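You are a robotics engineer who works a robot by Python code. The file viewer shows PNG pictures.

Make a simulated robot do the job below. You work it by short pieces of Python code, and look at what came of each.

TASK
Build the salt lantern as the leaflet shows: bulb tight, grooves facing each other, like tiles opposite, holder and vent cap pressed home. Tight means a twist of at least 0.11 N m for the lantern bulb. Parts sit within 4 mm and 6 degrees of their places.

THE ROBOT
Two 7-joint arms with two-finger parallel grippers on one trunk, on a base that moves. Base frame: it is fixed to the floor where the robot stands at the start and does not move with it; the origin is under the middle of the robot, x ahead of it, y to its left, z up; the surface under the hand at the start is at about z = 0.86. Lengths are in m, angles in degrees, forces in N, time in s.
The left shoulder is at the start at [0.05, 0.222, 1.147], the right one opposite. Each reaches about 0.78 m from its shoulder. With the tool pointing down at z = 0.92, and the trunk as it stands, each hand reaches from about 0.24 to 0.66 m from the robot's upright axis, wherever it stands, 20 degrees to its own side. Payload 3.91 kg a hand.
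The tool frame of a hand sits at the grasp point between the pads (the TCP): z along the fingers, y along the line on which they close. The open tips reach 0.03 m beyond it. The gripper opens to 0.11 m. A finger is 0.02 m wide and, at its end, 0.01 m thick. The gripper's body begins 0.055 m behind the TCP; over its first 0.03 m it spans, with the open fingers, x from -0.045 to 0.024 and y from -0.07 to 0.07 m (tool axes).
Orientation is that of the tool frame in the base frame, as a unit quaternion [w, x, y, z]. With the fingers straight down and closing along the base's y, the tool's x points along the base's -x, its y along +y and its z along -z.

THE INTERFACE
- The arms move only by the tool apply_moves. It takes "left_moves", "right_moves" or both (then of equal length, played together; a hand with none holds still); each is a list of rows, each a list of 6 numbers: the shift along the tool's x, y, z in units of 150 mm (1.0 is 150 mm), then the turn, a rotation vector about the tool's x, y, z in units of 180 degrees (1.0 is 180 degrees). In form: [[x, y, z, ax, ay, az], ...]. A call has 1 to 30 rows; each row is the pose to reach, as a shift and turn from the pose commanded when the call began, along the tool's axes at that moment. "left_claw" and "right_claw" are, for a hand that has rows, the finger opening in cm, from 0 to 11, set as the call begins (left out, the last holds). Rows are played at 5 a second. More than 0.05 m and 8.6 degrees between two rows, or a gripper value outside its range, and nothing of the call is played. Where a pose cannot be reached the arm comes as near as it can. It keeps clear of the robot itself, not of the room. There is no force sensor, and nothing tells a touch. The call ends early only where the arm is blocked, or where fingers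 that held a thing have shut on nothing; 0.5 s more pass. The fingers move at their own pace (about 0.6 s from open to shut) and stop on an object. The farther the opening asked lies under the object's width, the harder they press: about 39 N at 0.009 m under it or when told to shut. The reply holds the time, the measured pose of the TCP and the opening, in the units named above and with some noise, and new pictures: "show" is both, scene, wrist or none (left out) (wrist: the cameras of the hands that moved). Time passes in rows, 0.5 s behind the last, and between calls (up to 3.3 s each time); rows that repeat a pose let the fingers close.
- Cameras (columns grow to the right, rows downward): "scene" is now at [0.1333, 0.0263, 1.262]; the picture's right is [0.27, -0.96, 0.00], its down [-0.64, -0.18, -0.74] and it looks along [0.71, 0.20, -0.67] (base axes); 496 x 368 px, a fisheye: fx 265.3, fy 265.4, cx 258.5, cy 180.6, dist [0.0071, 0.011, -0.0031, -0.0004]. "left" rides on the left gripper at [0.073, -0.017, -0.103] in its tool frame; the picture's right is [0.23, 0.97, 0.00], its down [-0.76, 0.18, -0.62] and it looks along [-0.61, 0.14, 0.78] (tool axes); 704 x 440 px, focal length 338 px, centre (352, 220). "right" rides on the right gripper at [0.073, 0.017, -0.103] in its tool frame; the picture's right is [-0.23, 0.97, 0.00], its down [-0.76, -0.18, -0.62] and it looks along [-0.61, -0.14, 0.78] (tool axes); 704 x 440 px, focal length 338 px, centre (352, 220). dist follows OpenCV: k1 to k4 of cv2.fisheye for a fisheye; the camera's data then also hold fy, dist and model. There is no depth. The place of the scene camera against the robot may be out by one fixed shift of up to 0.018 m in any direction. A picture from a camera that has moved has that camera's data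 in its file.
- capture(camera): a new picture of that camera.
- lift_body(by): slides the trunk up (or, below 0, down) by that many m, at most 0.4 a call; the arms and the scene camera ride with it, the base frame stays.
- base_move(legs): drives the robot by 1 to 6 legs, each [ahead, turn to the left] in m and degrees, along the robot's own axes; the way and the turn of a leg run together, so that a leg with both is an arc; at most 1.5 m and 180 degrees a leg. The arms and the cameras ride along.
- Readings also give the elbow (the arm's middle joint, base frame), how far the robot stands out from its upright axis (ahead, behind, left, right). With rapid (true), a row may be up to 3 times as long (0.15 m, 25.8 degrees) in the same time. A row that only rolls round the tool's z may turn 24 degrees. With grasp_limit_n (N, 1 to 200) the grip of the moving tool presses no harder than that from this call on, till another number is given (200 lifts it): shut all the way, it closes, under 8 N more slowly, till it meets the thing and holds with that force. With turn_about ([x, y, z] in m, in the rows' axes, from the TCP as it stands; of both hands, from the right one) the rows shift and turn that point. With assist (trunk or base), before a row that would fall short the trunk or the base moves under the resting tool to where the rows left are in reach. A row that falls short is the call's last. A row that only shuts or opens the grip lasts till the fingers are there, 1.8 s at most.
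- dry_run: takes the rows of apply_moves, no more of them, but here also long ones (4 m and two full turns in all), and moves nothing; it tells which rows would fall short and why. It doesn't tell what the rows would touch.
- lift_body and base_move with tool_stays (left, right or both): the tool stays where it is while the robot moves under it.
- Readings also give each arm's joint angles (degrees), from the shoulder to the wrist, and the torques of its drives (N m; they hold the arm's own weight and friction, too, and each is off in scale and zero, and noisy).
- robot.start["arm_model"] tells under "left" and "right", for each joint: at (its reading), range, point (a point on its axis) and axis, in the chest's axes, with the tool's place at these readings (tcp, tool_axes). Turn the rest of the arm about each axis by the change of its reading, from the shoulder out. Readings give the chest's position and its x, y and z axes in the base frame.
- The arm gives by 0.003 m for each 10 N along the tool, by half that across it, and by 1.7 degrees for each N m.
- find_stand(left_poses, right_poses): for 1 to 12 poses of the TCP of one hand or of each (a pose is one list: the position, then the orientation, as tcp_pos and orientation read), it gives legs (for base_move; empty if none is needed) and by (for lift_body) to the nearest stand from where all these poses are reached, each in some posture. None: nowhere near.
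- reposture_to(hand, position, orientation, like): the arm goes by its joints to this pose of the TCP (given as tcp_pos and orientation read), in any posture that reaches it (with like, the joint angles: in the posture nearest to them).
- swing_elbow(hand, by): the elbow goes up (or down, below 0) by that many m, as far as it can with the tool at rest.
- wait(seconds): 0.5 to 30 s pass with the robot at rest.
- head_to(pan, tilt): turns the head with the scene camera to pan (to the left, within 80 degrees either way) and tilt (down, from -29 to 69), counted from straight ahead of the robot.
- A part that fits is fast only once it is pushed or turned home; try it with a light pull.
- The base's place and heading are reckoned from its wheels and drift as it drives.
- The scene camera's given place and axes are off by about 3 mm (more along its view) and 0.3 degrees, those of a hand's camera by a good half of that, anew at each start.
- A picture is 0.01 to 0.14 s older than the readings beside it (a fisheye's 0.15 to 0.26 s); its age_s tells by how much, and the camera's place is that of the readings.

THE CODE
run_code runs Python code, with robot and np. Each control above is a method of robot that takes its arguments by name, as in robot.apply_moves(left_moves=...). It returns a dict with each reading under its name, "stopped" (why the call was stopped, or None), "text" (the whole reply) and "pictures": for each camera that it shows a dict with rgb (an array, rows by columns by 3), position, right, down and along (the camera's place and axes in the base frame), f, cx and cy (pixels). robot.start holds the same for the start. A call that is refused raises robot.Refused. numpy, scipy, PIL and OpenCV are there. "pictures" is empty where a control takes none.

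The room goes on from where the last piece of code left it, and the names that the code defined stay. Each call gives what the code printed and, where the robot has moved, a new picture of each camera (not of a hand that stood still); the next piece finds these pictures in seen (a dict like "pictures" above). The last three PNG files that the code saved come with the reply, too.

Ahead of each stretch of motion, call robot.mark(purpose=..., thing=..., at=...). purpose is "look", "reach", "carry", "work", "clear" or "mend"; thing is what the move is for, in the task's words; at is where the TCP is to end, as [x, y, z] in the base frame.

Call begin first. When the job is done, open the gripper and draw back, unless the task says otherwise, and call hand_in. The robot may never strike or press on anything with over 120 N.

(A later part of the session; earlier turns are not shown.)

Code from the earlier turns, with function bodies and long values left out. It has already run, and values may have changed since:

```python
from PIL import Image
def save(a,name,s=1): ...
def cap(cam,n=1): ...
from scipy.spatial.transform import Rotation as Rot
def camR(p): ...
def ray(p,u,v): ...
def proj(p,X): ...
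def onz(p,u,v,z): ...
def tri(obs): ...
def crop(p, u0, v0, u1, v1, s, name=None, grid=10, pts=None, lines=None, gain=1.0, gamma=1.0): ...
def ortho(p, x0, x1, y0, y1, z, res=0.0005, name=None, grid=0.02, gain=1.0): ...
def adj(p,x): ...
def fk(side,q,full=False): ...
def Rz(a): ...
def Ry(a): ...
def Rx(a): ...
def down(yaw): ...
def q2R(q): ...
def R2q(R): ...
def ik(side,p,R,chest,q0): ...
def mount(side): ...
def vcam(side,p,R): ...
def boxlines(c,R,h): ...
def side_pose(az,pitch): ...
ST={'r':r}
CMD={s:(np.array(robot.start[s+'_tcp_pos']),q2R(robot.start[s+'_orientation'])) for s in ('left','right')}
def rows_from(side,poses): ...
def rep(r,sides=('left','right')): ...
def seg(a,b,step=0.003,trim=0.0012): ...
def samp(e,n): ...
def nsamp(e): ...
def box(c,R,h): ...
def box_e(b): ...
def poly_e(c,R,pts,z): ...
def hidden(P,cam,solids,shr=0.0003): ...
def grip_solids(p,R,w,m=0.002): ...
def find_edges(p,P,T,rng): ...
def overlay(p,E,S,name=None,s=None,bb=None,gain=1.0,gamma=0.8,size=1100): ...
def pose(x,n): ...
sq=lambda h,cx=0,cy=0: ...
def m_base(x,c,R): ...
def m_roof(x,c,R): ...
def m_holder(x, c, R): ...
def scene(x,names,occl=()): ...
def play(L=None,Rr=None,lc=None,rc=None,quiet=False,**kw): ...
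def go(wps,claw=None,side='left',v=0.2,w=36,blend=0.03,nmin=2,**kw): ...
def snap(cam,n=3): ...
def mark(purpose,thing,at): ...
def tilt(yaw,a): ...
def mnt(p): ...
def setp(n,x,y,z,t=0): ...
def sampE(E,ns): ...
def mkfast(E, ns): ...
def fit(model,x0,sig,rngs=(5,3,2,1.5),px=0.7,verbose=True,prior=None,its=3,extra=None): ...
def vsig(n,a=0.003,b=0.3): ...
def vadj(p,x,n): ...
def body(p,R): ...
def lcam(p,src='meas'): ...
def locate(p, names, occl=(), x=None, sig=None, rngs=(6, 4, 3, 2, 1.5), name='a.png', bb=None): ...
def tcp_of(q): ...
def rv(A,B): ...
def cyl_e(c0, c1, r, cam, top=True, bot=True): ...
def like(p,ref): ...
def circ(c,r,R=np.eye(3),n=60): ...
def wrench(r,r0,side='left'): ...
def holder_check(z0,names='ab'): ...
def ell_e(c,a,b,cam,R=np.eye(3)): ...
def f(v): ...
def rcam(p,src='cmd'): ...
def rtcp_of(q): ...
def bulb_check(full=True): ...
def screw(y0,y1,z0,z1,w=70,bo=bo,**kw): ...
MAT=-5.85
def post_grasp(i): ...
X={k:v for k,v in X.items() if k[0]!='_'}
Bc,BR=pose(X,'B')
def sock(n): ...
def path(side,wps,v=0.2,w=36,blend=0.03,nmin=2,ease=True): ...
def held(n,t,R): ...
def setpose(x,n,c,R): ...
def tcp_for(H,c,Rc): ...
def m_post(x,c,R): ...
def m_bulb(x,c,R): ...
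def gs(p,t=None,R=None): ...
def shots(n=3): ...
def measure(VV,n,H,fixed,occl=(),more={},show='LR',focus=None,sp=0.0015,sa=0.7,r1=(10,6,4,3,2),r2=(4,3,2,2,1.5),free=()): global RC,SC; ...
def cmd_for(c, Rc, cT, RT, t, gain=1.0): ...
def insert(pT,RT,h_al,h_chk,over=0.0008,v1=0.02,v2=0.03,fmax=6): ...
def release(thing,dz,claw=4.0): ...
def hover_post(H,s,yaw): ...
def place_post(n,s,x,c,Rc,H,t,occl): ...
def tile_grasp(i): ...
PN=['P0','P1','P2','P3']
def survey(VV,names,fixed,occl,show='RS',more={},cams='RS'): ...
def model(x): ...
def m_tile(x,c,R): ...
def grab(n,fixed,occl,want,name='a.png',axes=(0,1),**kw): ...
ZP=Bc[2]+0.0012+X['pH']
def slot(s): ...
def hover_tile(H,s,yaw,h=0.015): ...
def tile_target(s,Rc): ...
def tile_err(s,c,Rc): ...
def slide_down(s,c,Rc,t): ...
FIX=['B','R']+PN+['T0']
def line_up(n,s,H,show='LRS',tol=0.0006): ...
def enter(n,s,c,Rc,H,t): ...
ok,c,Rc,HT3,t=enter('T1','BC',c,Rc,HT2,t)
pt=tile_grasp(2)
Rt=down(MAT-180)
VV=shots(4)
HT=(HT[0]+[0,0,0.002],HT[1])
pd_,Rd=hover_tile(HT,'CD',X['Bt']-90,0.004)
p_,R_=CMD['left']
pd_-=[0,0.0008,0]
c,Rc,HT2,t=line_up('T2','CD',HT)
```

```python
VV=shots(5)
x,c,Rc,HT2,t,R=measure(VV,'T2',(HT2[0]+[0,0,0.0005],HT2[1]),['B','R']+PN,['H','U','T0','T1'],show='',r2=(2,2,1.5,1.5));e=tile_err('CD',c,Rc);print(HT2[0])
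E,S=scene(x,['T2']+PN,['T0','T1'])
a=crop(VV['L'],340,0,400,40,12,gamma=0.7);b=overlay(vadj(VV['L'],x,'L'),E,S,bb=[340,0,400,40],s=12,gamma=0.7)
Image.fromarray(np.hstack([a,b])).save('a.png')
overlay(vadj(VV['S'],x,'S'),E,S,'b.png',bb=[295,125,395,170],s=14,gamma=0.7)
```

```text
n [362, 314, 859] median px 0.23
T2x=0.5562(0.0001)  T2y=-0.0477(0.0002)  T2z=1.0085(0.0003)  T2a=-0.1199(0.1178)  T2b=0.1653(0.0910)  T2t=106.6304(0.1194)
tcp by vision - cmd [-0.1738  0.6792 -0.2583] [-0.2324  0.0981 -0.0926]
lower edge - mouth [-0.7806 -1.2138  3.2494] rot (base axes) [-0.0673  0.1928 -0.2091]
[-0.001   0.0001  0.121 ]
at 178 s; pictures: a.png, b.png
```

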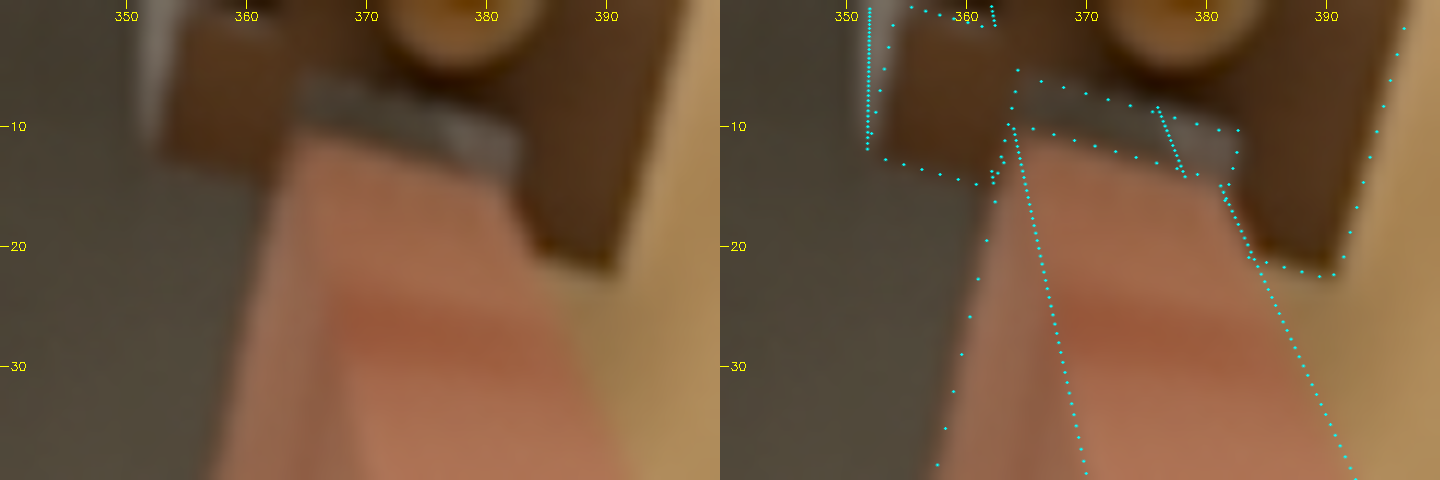

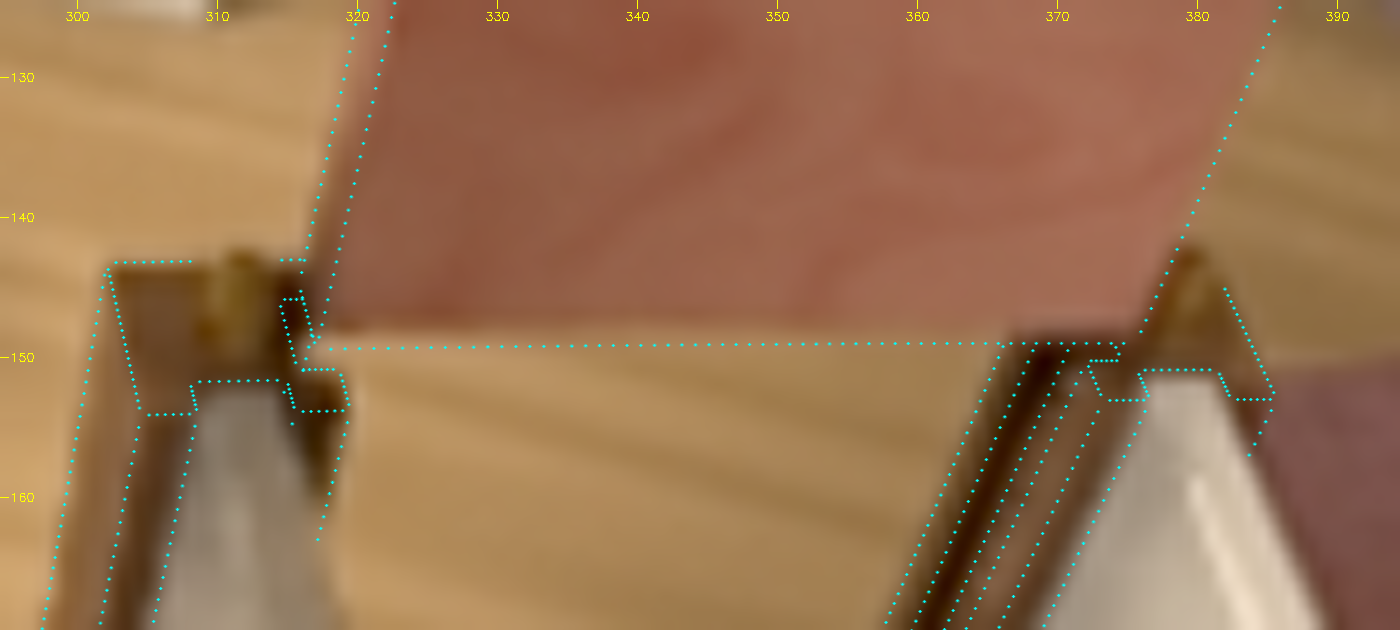

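```python
FIX=['B','R']+PN;OCC=['H','U','T0','T1']
def line_up(n,s,H,show='LRS',tol=0.0012):
    x,c,Rc,H,t,R=measure(shots(),n,H,FIX,OCC,show=show);e=tile_err(s,c,Rc)
    if np.abs(e[:2]).max()>tol or e[2]>0.0055:
        assert np.abs(e[:2]).max()<0.005 and 0.001<e[2]<0.012
        rr=np.abs(rv(Rc,tile_target(s,Rc)[1])).max()
        pT,RT=cmd_for(c,Rc,*tile_target(s,Rc),t,0.7 if rr>0.35 else 0.0)
        go([(pT+[0,0,0.003],RT)],v=0.03,quiet=True)
        x,c,Rc,H,t,R=measure(shots(),n,H,FIX,OCC,show=show);e=tile_err(s,c,Rc)
    print(H[0]);return c,Rc,H,t
def enter(n,s,c,Rc,H,t):
    r0=ST['r'];pT,RT=cmd_for(c,Rc,*tile_target(s,Rc),t,0.0)
    h=CMD['left'][0][2]-pT[2]
    r=play(L=[(pT+[0,0,z],RT) for z in (h,h-0.0015,-0.002,-0.006)],quiet=True);f=wrench(r,r0);print('force',f)
    x,c,Rc,H2,t,R=measure(shots(),n,H,FIX,OCC,show='L');e=tile_err(s,c,Rc)
    if e[2]>-0.004 or f[2]<-5: print('NOT IN');return False,c,Rc,H2,t
    cT,RT_=tile_target(s,Rc);cT[2]=Bc[2]
    pT,RT=cmd_for(c,Rc,cT,RT_,t,0.0)
    r=go([(pT+[0,0,0.008],RT,0.07),(pT-[0,0,0.0015],RT,0.02)],v=0.07,blend=0.003);print('force',wrench(r,r0))
    return (not r['stopped']),c,Rc,H2,t
ok,c,Rc,HT3,t=enter('T2','CD',c,Rc,HT2,t);print(ok)
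```

```text
force [-0.64  0.48  0.69 -0.11 -0.07 -0.04]
n [356, 306, 851] median px 0.25
T2x=0.5565(0.0002)  T2y=-0.0459(0.0002)  T2z=1.0001(0.0003)  T2a=-0.0488(0.1377)  T2b=0.1991(0.0984)  T2t=106.8399(0.1267)
tcp by vision - cmd [-0.1476  0.656  -0.1597] [-0.1228  0.0943 -0.0702]
lower edge - mouth [ 0.0332  0.3728 -5.1438] rot (base axes) [0.011  0.2047 0.0004]
t 182.0 stopped None chest [0.1178, 0.0003, 1.2162]
left [ 0.5564 -0.0451  1.0072] err mm [-0.3  0.8  0.9] deg [-0.12  0.23 -0.1 ] w 0.0098 
   q [101.7, 2.8, -108.9, 80.8, 105.2, -74.3, 0.8] tau [12.38, 2.07, 7.05, -1.39, -0.29, -0.04, -0.11]
force [ 0.1   0.17 -1.72  0.1  -0.22 -0.1 ]
True
at 182 s; pictures: scene, left, a.png
```

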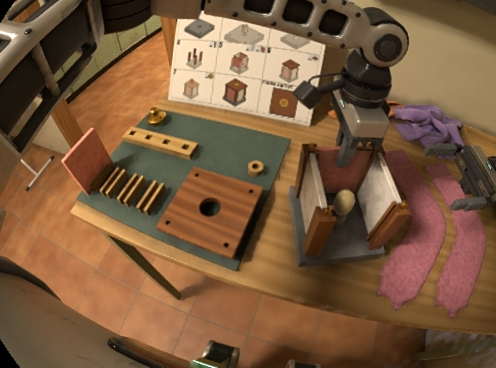

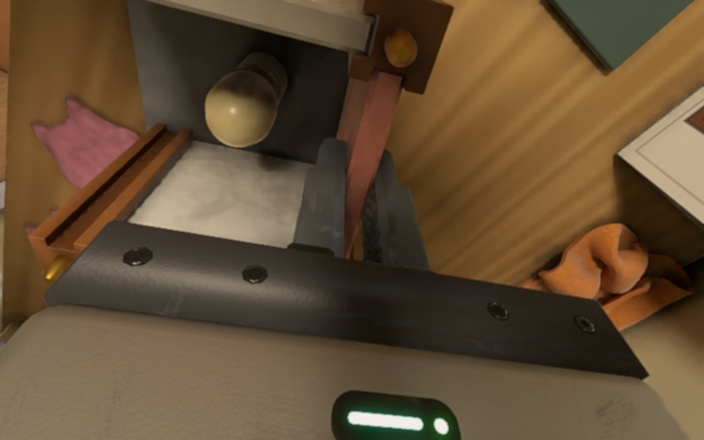

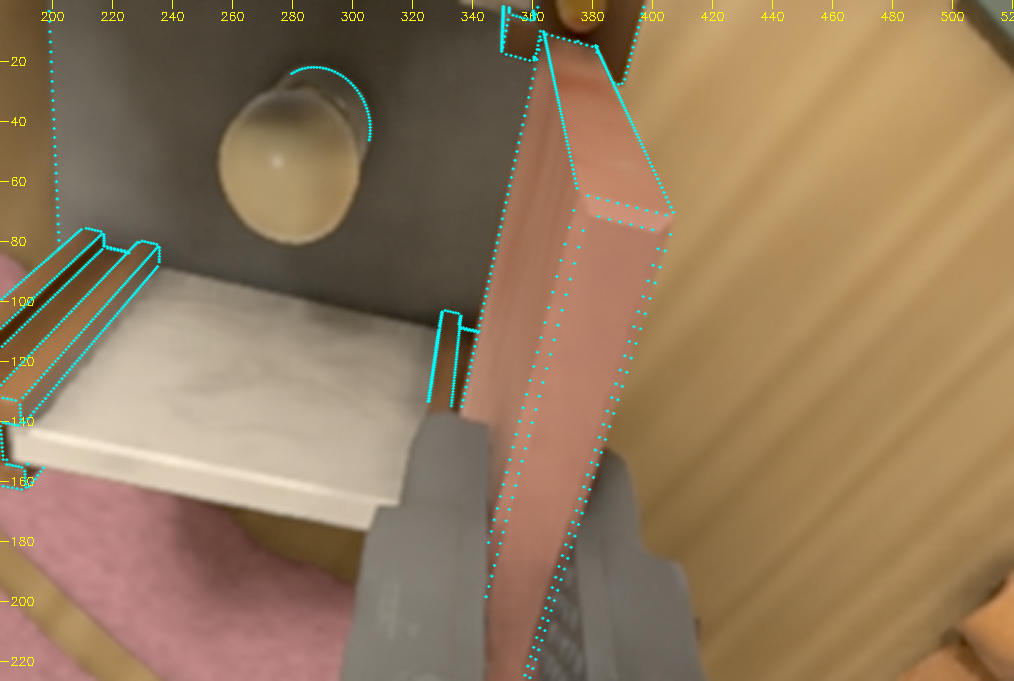

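```python
release('first pink tile',0.0005,claw=3.2)
setpose(X,'T2',slot('CD'),BR@Rz(90));OCC.append('T2')
pt=tile_grasp(3);Rt=down(MAT);p_,R_=CMD['left']
mark('reach','second pink tile',pt)
r=go([(p_+[0,0,0.068],R_,0.12),(pt+[0,0,0.07],Rt),(pt-[0.0005,0.0,0],Rt,0.1)],v=0.23,w=42,blend=0.025)
Lcap2=lcam(snap('left',4),'meas')
HT=grab('T3',['R'],[],tile_grasp(3),name='b.png')
```

```text
t 186.9 stopped None chest [0.1181, 0.0004, 1.2161]
left [0.4767 0.4606 0.9867] err mm [-2.4  2.   0.7] deg [ 0.1  -0.23 -0.22] w 0.0317 
   q [113.9, 88.2, -122.0, 104.4, 88.6, -81.9, 10.2] tau [5.63, -6.74, 8.1, 0.43, 0.05, -0.02, -0.03]
cam corr mm/deg [ 2.4222 -2.2709  0.5251  0.06    0.046  -0.1306]
before: tcp by vision - cmd [-0.0665 -0.1751  1.1458] [ 0.0501 -0.1811 -0.0928] trim [-0.5418  0.2315  1.1477]
t 187.5 stopped None chest [0.1179, 0.0004, 1.2161]
left [0.4767 0.4607 0.9868] err mm [-2.4  2.1  0.8] deg [ 0.1  -0.23 -0.11] w 0.0094 
   q [113.9, 88.2, -122.0, 104.4, 88.6, -81.9, 10.3] tau [5.44, -7.14, 7.95, 0.57, 0.05, -0.04, -0.07]
cam corr mm/deg [ 2.3184 -2.186   0.5897  0.0424  0.0253 -0.1277]
held [-0.0002 -0.      0.1221]
at 188 s; pictures: scene, left, b.png
```

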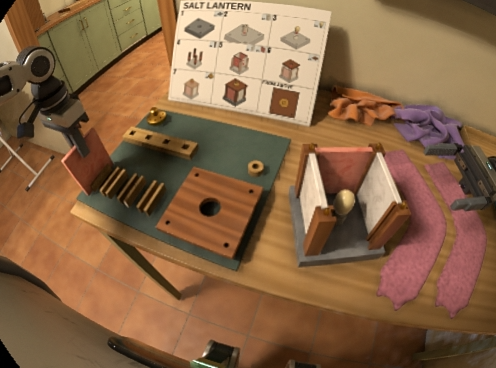

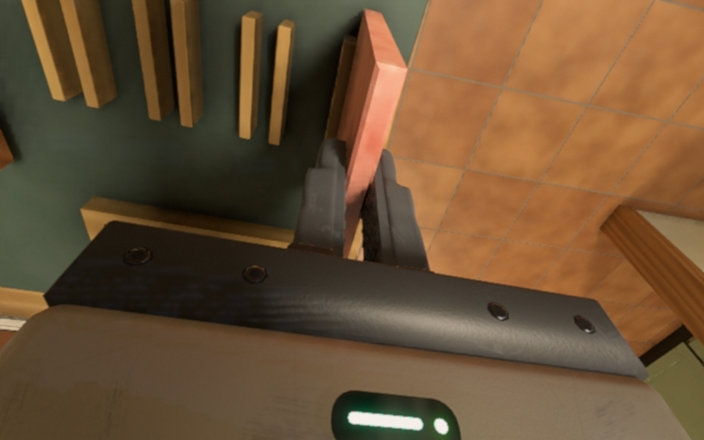

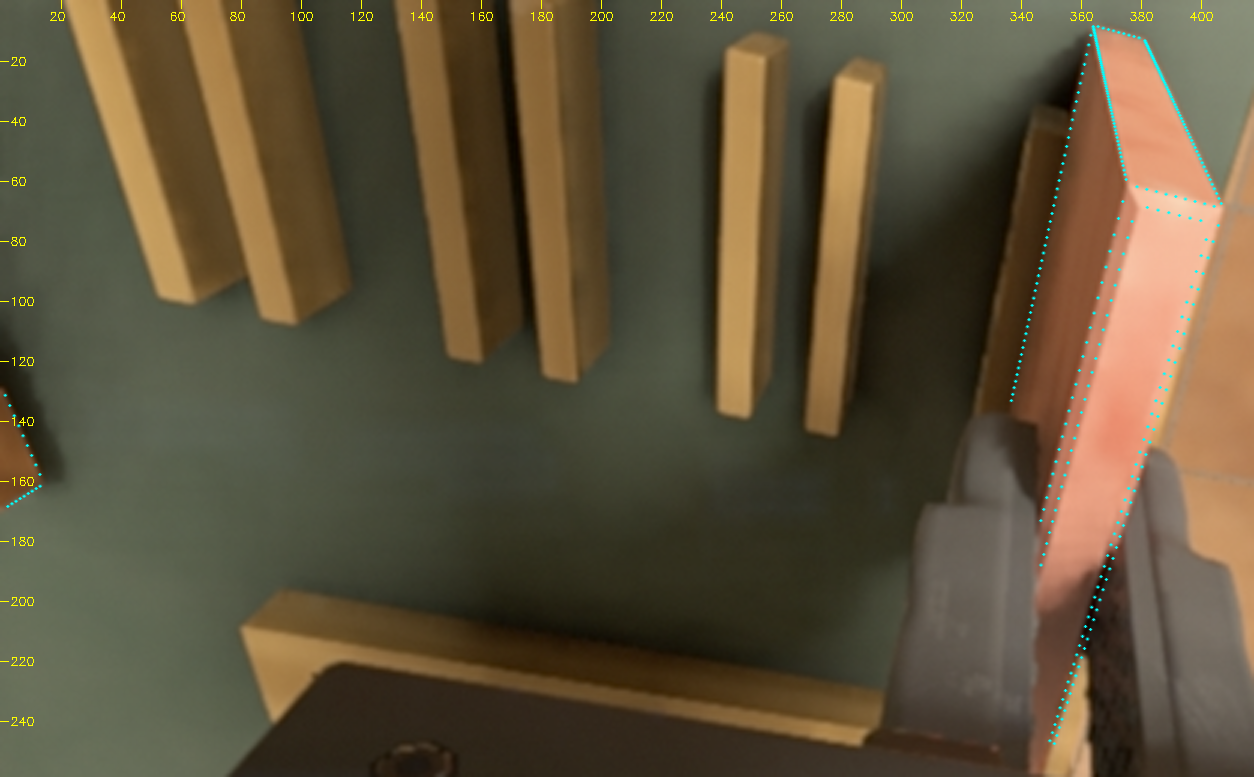

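```python
pd_,Rd=hover_tile(HT,'AB',X['Bt']-90,0.003);p_,R_=CMD['left'];pd_-=[0,0.0005,0]
wp=[(p_+[0,0,0.025],R_,0.06),(p_+[0,-0.015,0.065],R_,0.15),(np.array([0.46,0.13,pd_[2]+0.03]),down(-48)),(pd_+[0,0,0.03],Rd,0.17),(pd_,Rd,0.04)]
P_=path('left',wp,v=0.2,w=42,blend=0.025);d=robot.dry_run(left_moves=rows_from('left',P_[:30]));print(len(P_),d['text'])
assert d['text'].startswith('every row is in reach')
mark('carry','second pink tile',pd_-[0,0,0.123])
r=play(L=P_)
if not r['stopped']: c,Rc,HT2,t=line_up('T3','AB',HT)
```

```text
24 every row is in reach
t 192.6 stopped None chest [0.1181, 0.0003, 1.2159]
left [ 0.4451 -0.0826  1.1316] err mm [ 0.4 -1.7 -0.7] deg [-0.07 -0.09 -0.01] w 0.0095 
   q [117.8, 0.7, -96.5, 95.5, 117.3, -81.9, 18.2] tau [9.74, 3.72, 7.95, -1.92, 0.05, -0.01, -0.05]
n [396, 309, 697] median px 0.25
T3x=0.4455(0.0001)  T3y=-0.0809(0.0002)  T3z=1.0098(0.0002)  T3a=0.1462(0.0973)  T3b=0.0759(0.1024)  T3t=-72.9044(0.0931)
tcp by vision - cmd [ 0.631   0.0569 -0.1526] [-0.0228 -0.1135  0.1851]
lower edge - mouth [-0.5855 -0.993   4.5542] rot (base axes) [0.162  0.03   0.2561]
[-0.     -0.0001  0.1223]
at 193 s; pictures: scene, left, a.png, b.png, c.png
```

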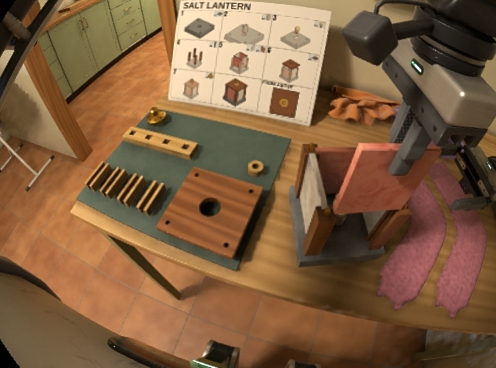

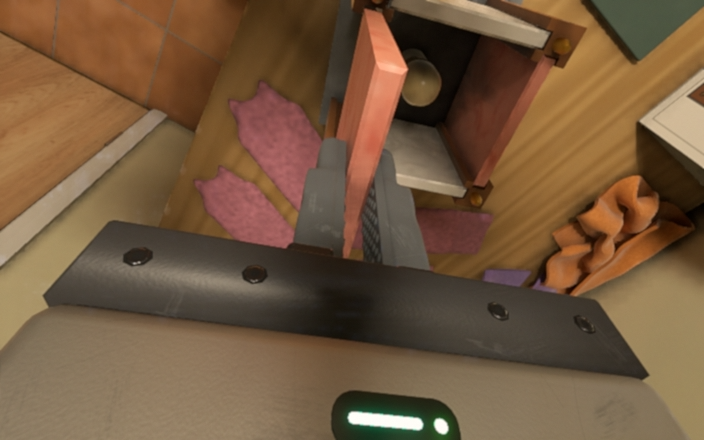

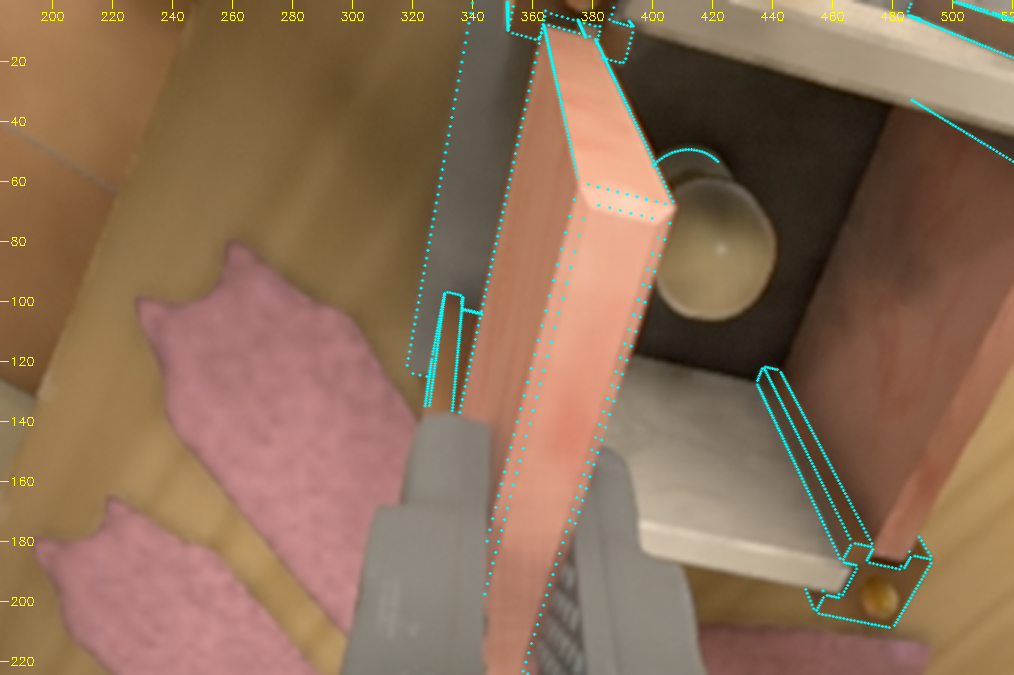

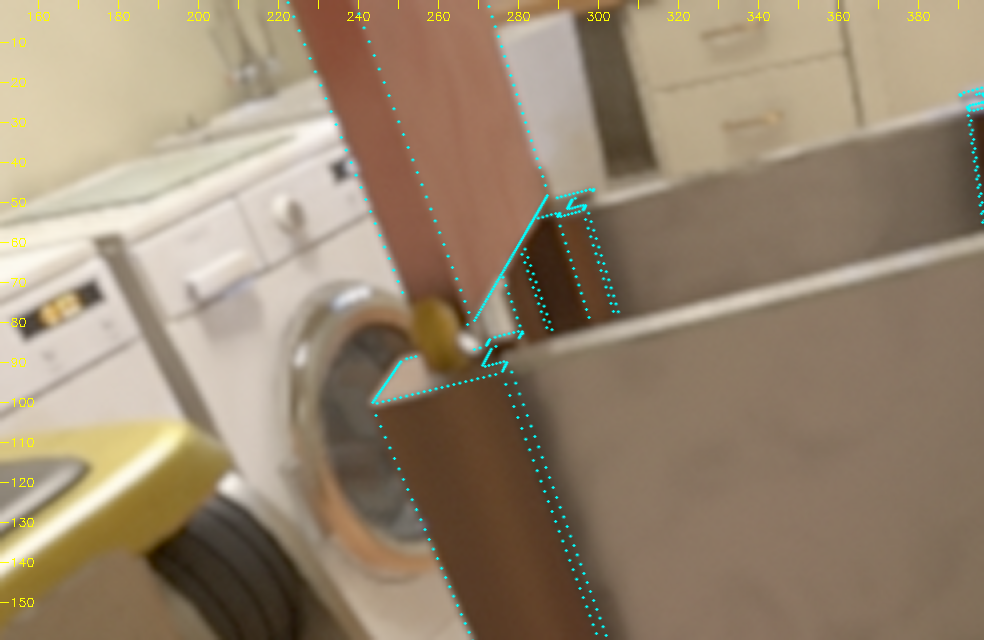

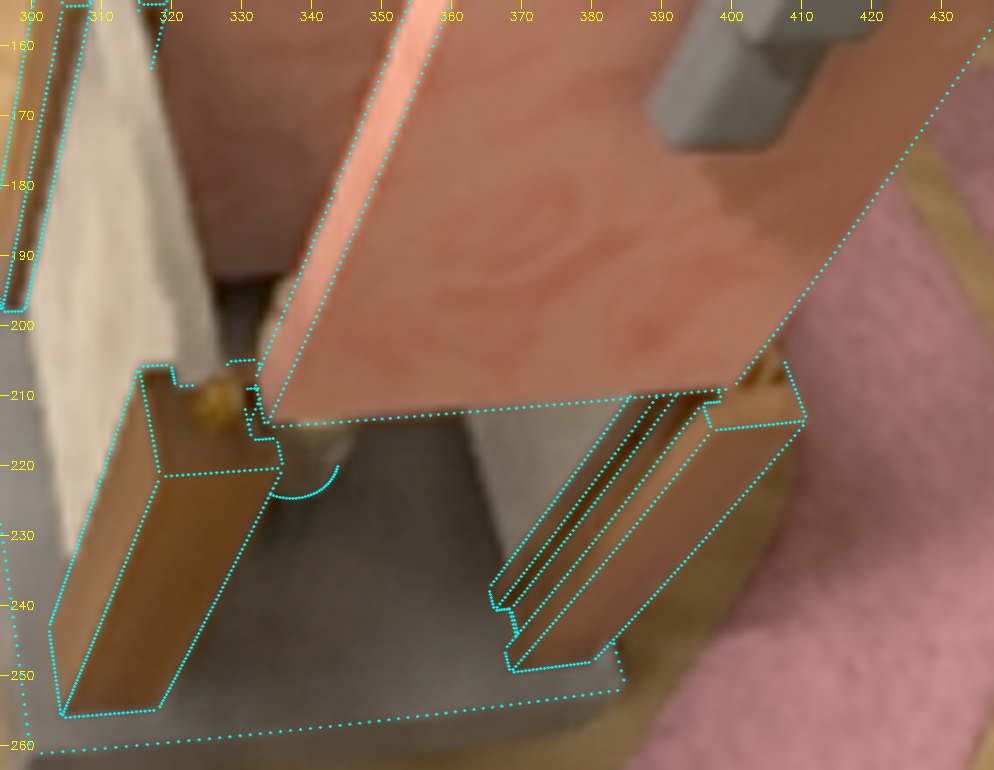

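```python
ok,c,Rc,HT3,t=enter('T3','AB',c+BR@[0,0.0003,0],Rc,HT2,t);print(ok)
```

```text
force [-0.27  0.19  0.09 -0.   -0.03  0.01]
n [387, 308, 694] median px 0.25
T3x=0.4450(0.0002)  T3y=-0.0787(0.0002)  T3z=0.9992(0.0002)  T3a=0.2110(0.1146)  T3b=0.2385(0.1107)  T3t=-72.9521(0.1001)
tcp by vision - cmd [ 0.0542  1.4098 -0.2053] [-0.0511  0.01    0.1557]
lower edge - mouth [-0.4556  1.3047 -6.0051] rot (base axes) [0.2713 0.1666 0.2084]
t 196.4 stopped None chest [0.1181, 0.0003, 1.2157]
left [ 0.445  -0.0815  1.0098] err mm [-0.9 -0.3  1.3] deg [-0.16 -0.02 -0.01] w 0.0095 
   q [107.6, -2.6, -108.9, 99.1, 105.5, -68.5, 22.7] tau [10.4, 3.5, 8.08, -0.87, 0.01, 0.05, -0.06]
force [-1.97  0.57  0.14 -0.16 -0.39 -0.02]
True
at 196 s; pictures: scene, left, a.png
```

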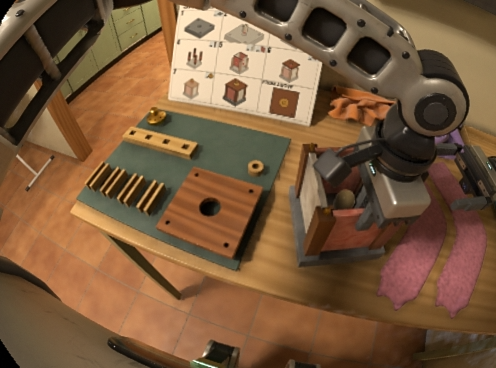

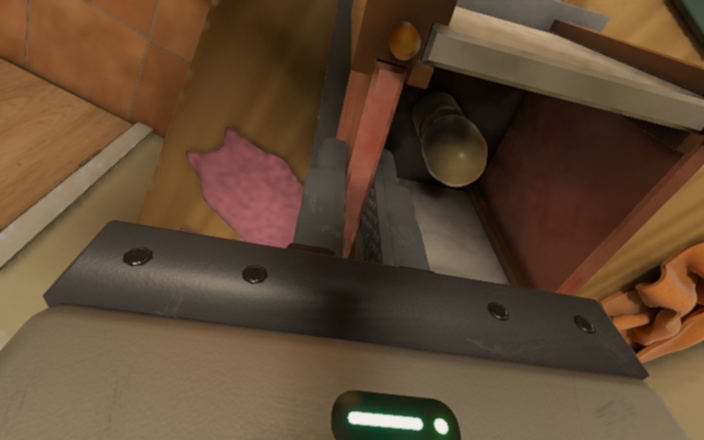

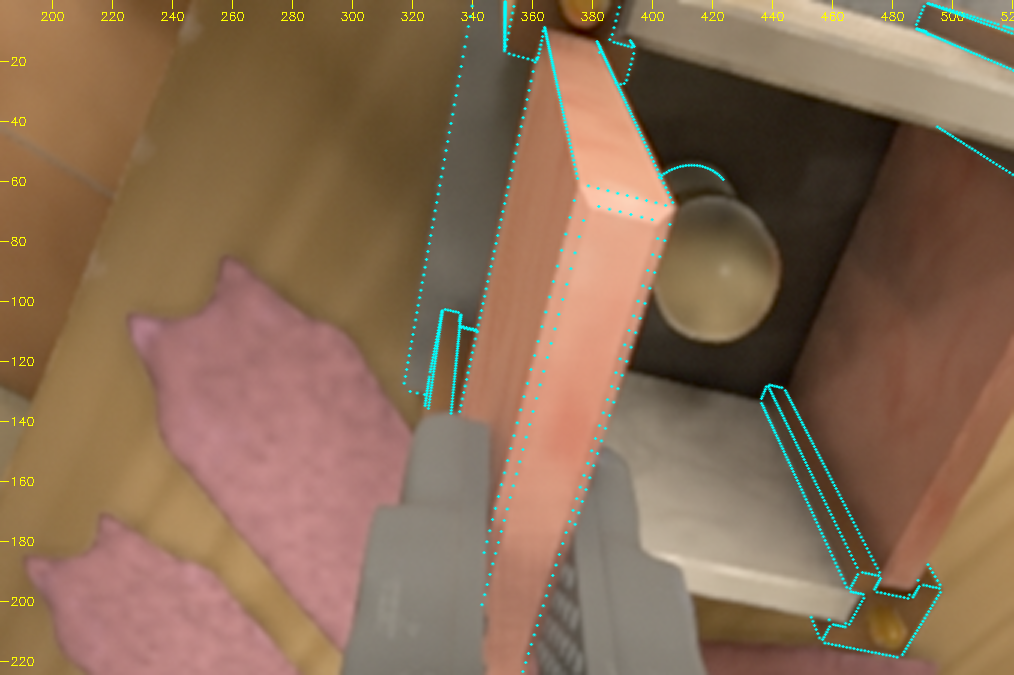

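```python
release('second pink tile',-0.0005,claw=3.2)
setpose(X,'T3',slot('AB'),BR@Rz(90));OCC.append('T3');TN=['T0','T1','T2','T3']
Rcen,RR=pose(X,'R');Rr_=down(X['Rt']-90);pr_=Rcen+RR@[0.0465,0,0];pr_[2]=0.9115;p_,R_=CMD['left']
mark('reach','roof',pr_)
go([(p_+[0,0,0.06],R_,0.12)],quiet=True)
r=go([(p_+[0.01,0.07,0.075],down(-80)),(pr_+[0,-0.02,0.15],Rr_),(pr_+[0,0,0.07],Rr_),(pr_+[-0.0015,-0.0005,0.022],Rr_,0.08)],claw=8,v=0.2,w=42,blend=0.03)
VV=shots(4)
x=survey(VV,PN+TN,['B'],['H','U'],show='RS')
q=locate(VV['L'],['R','B'],PN+TN,rngs=(14,10,6,4,3,2,1.5),sig=vsig('c',0.002,0.2),name='c.png')
t,R=tcp_of(q);print('tcp by vision - cmd',(t-CMD['left'][0])*1000,rv(R,CMD['left'][1]),(t-pr_)*1000)
```

```text
t 201.2 stopped None chest [0.1183, 0.0007, 1.2174]
left [0.5095 0.1627 0.9339] err mm [0.5 3.4 0.4] deg [ 0.17  0.15 -0.06] w 0.0796 
   q [97.7, 41.2, -117.9, 112.6, 86.7, -67.0, -25.4] tau [9.7, 0.03, 7.09, 0.65, 0.04, 0.01, -0.12]
P0 D foot [0.1 0.1 0.9] top [ -0.3   0.1 119.4] rot [ 0.1 -0.2  0.4]
P1 C foot [0.1 0.2 1.5] top [ -0.    0.4 120. ] rot [-0.1 -0.1 -0.6]
P2 B foot [0.2 0.1 1.5] top [  0.   0. 120.] rot [ 0.1 -0.1  0.6]
P3 A foot [ 0.2 -0.2  1.1] top [  0.4  -0.5 119.6] rot [0.1 0.1 0.1]
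T0 [-0.1 57.6  0.2] [-0.  -0.2  0.2]
T1 [ -0.2 -58.4   0.2] [-0.5 -0.3  0.3]
T2 [58.1  0.3 -0.6] [-0.6  0.2 89.7]
T3 [-57.4  -0.1  -1. ] [ 0.1 -0.1 90. ]
cam corr mm/deg [ 1.9062  3.4699  1.7122  0.328  -0.1558  0.0369]
tcp by vision - cmd [1.4872 4.0265 1.2823] [ 0.3133  0.1391 -0.1253] [-0.0128  3.5265 23.2823]
at 201 s; pictures: scene, left, a.png, b.png, c.png
```

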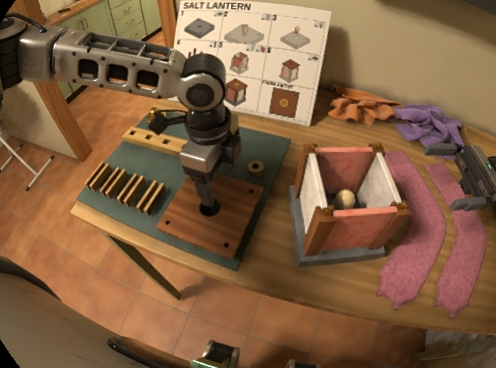

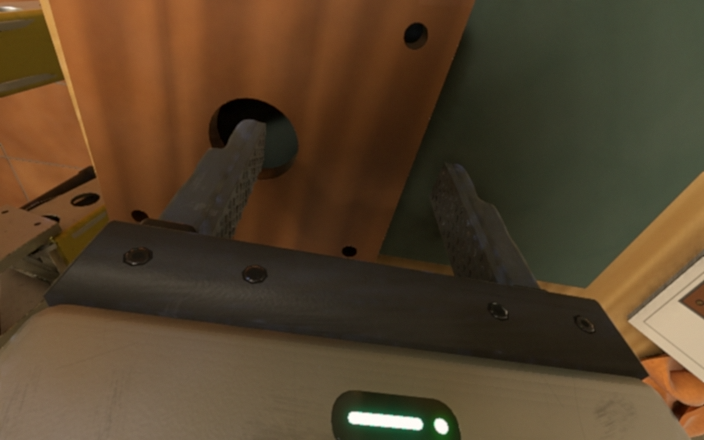

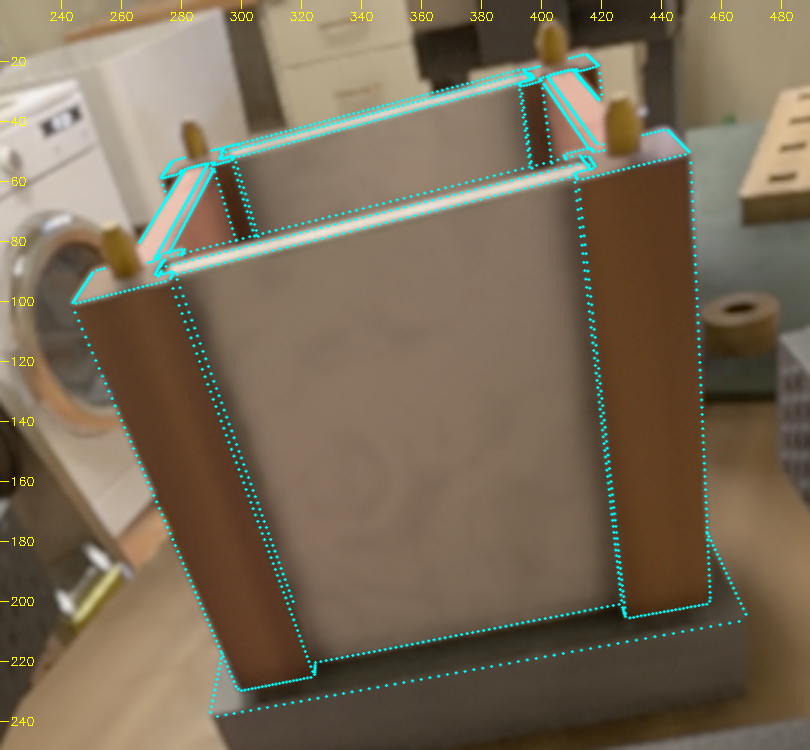

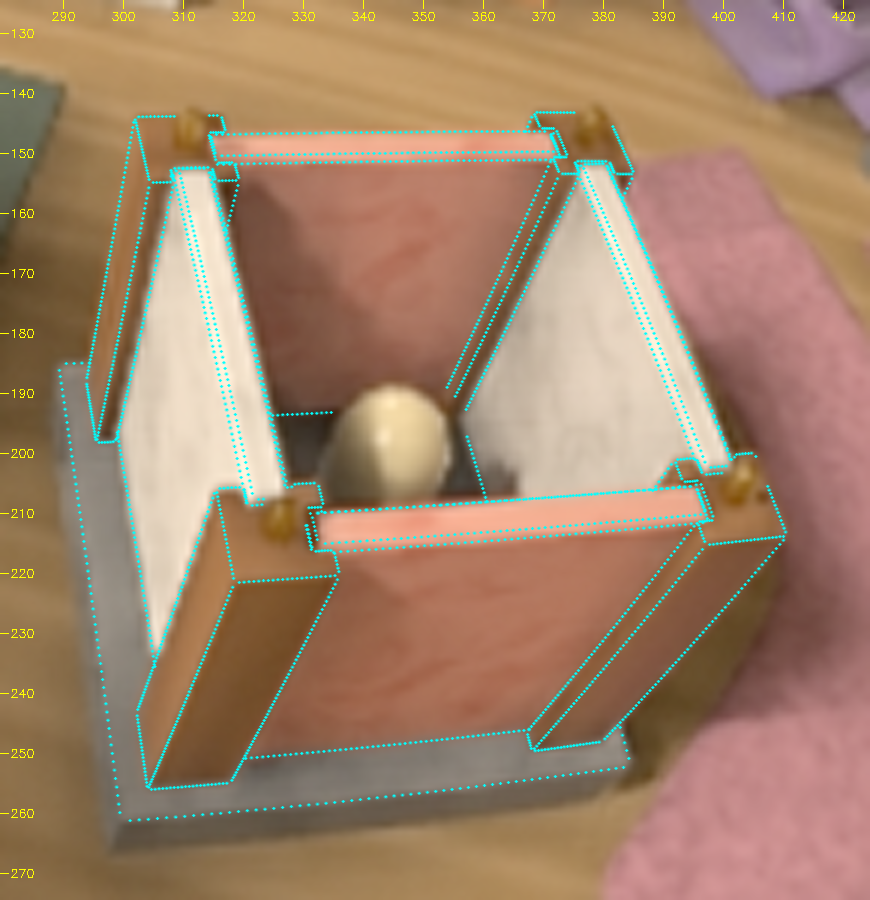

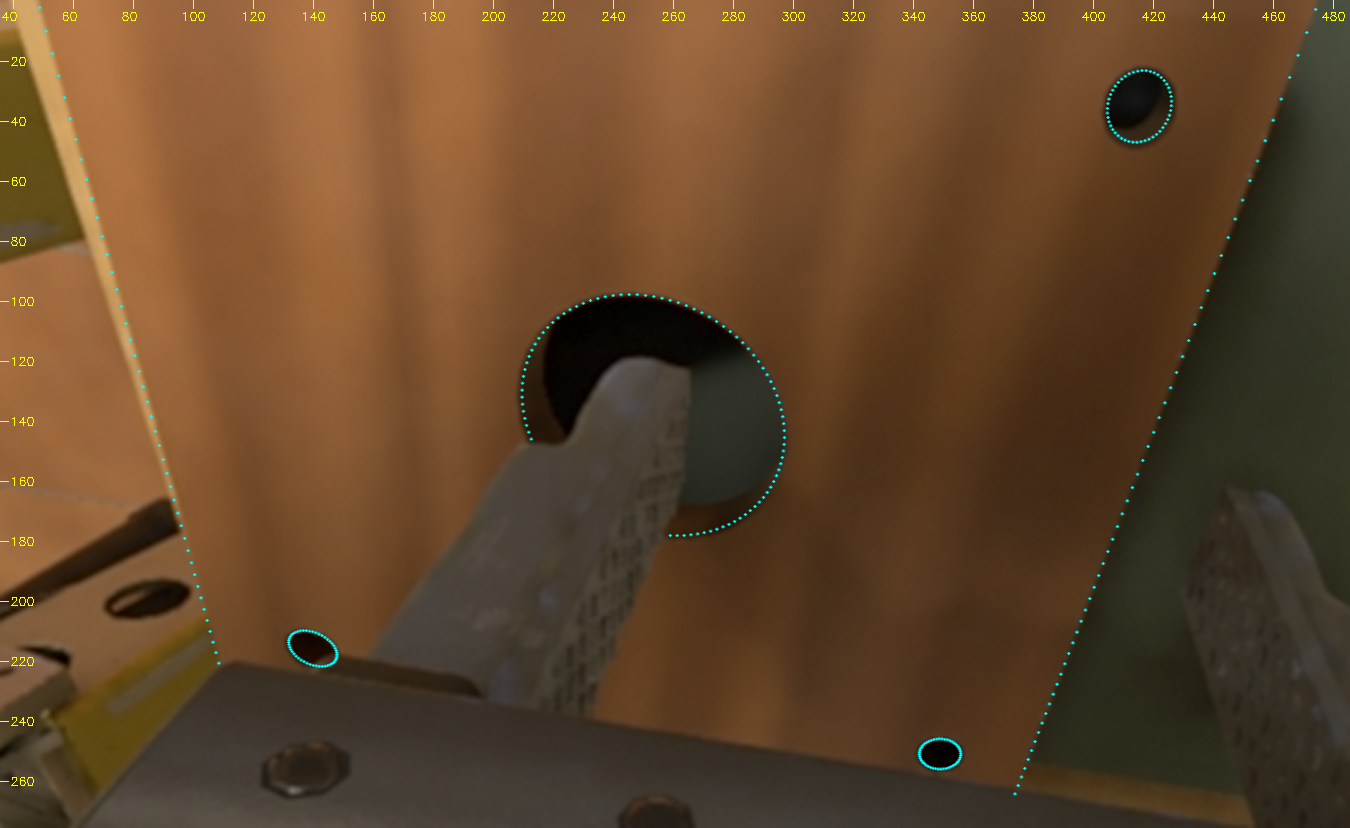

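```python
pg=CMD['left'][0]+(pr_-t)+[0,0.0008,0]
r=go([(pg+[0,0,0.016],Rr_),(pg,Rr_)],v=0.05,blend=0.002,claw=7.0,quiet=True)
HR=grab('R',[],[],pr_,name='a.png')
print(ST['r']['left_grip_width'],np.degrees(Rot.from_matrix(HR[1]@(Rr_.T@RR).T).as_rotvec()))
```

```text
cam corr mm/deg [ 2.1013 -0.1983  0.9173 -0.0185 -0.105   0.1643]
before: tcp by vision - cmd [ 0.0023  1.4457 -0.5761] [ 0.0695  0.0547 -0.2521] trim [ 1.9327  1.2821 -1.8577]
t 203.5 stopped None chest [0.118, 0.0003, 1.2206]
left [0.51   0.158  0.9095] err mm [-0.5 -0.4 -0.7] deg [ 0.16 -0.01 -0.06] w 0.0539 
   q [94.0, 39.2, -119.3, 110.2, 83.3, -64.0, -24.2] tau [9.77, -0.53, 7.13, 0.36, 0.12, -0.06, -0.19]
cam corr mm/deg [ 1.2132 -0.2929 -0.1446  0.0079  0.0472  0.1655]
held [ 0.0018 -0.0476  0.0136]
0.0539 [ 0.1259 -0.2014 -0.1584]
at 204 s; pictures: scene, left, a.png
```

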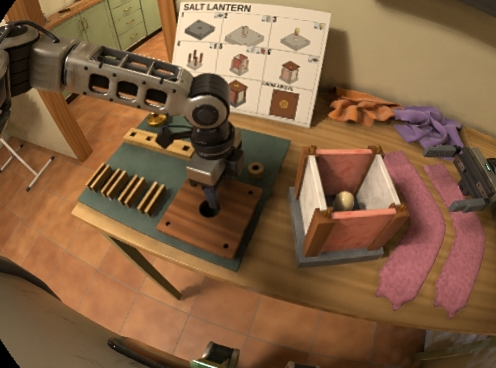

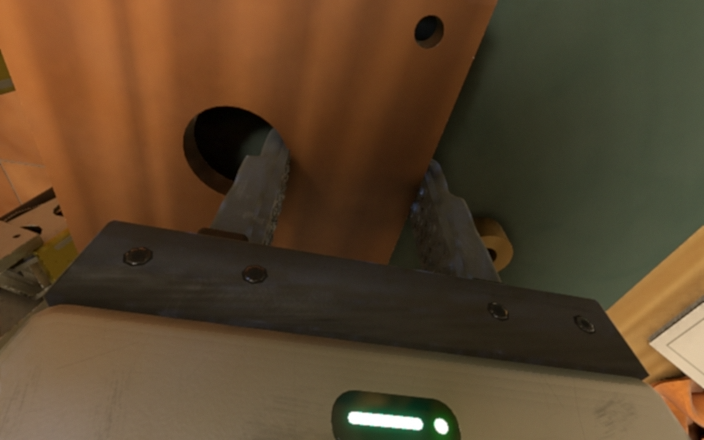

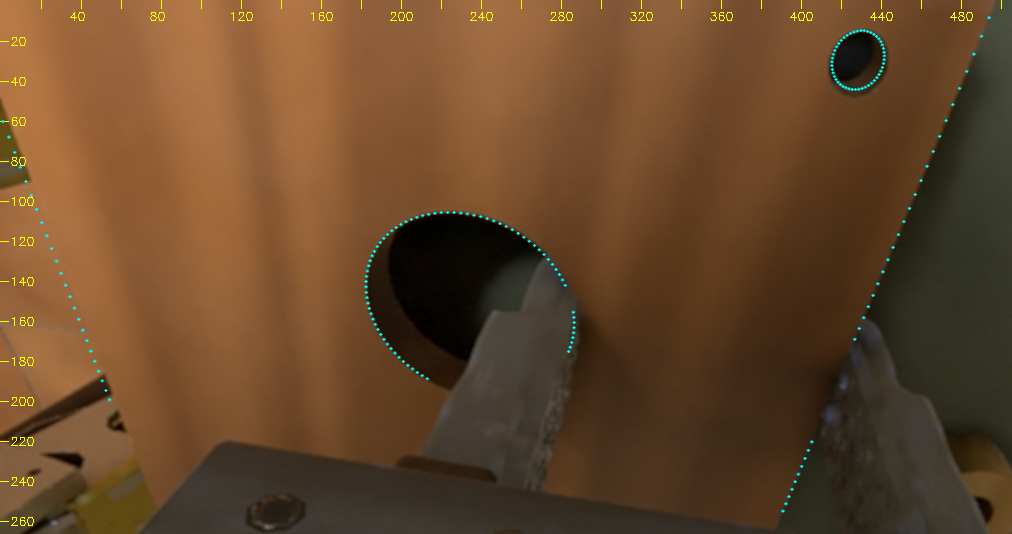

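```python
Rd=down(X['Bt']-90);p_,R_=CMD['left']
pd_=Bc*[1,1,0]+[0,0,ZP+0.012+0.010+0.012]-Rd@HR[0]-[0.0002,0.001,0]
mark('carry','roof',pd_-[0,0,0.022])
r=go([(p_+[0,0,0.02],R_,0.05),(p_+[0,0,0.165],R_,0.15),(pd_+[0,0,0.02],Rd,0.15),(pd_,Rd,0.04)],v=0.15,w=30,blend=0.03)
VV=shots(4)
x,c,Rc,HR2,t,R=measure(VV,'R',HR,['B']+PN+['T1','T3'],['H','U','T0','T2'],show='LRS',r2=(6,4,3,2,2,1.5),sa=1.0)
def roof_err(c,Rc):
    cT=Bc*[1,1,0]+[0,0,ZP+0.012]+BR@[0.0001,0,0];print('roof - seat',BR.T@(c-cT)*1000,'rot',BR.T@rv(Rc,BR));return cT
cT=roof_err(c,Rc);print(HR2[0])
```

```text
t 207.6 stopped None chest [0.118, 0.0004, 1.2202]
left [ 0.549  -0.0515  1.0557] err mm [2.1 0.6 0.9] deg [-0.09  0.07 -0.01] w 0.0539 
   q [105.9, 2.9, -105.2, 82.1, 108.1, -78.5, 2.1] tau [11.47, 1.56, 7.84, -1.14, 0.03, 0.03, 0.0]
n [51, 466, 516] median px 0.26
Rx=0.5021(0.0002)  Ry=-0.0626(0.0002)  Rz=1.0431(0.0001)  Ra=-0.1005(0.0889)  Rb=-0.2384(0.0841)  Rt=17.0662(0.1172)
tcp by vision - cmd [1.271  1.8635 2.5887] [-0.035   0.1014 -0.0309]
roof - seat [ 1.0472  0.2616 23.8752] rot [-0.1656 -0.1988  0.2266]
[ 0.0015 -0.0477  0.0144]
at 208 s; pictures: scene, left, a.png, b.png, c.png
```

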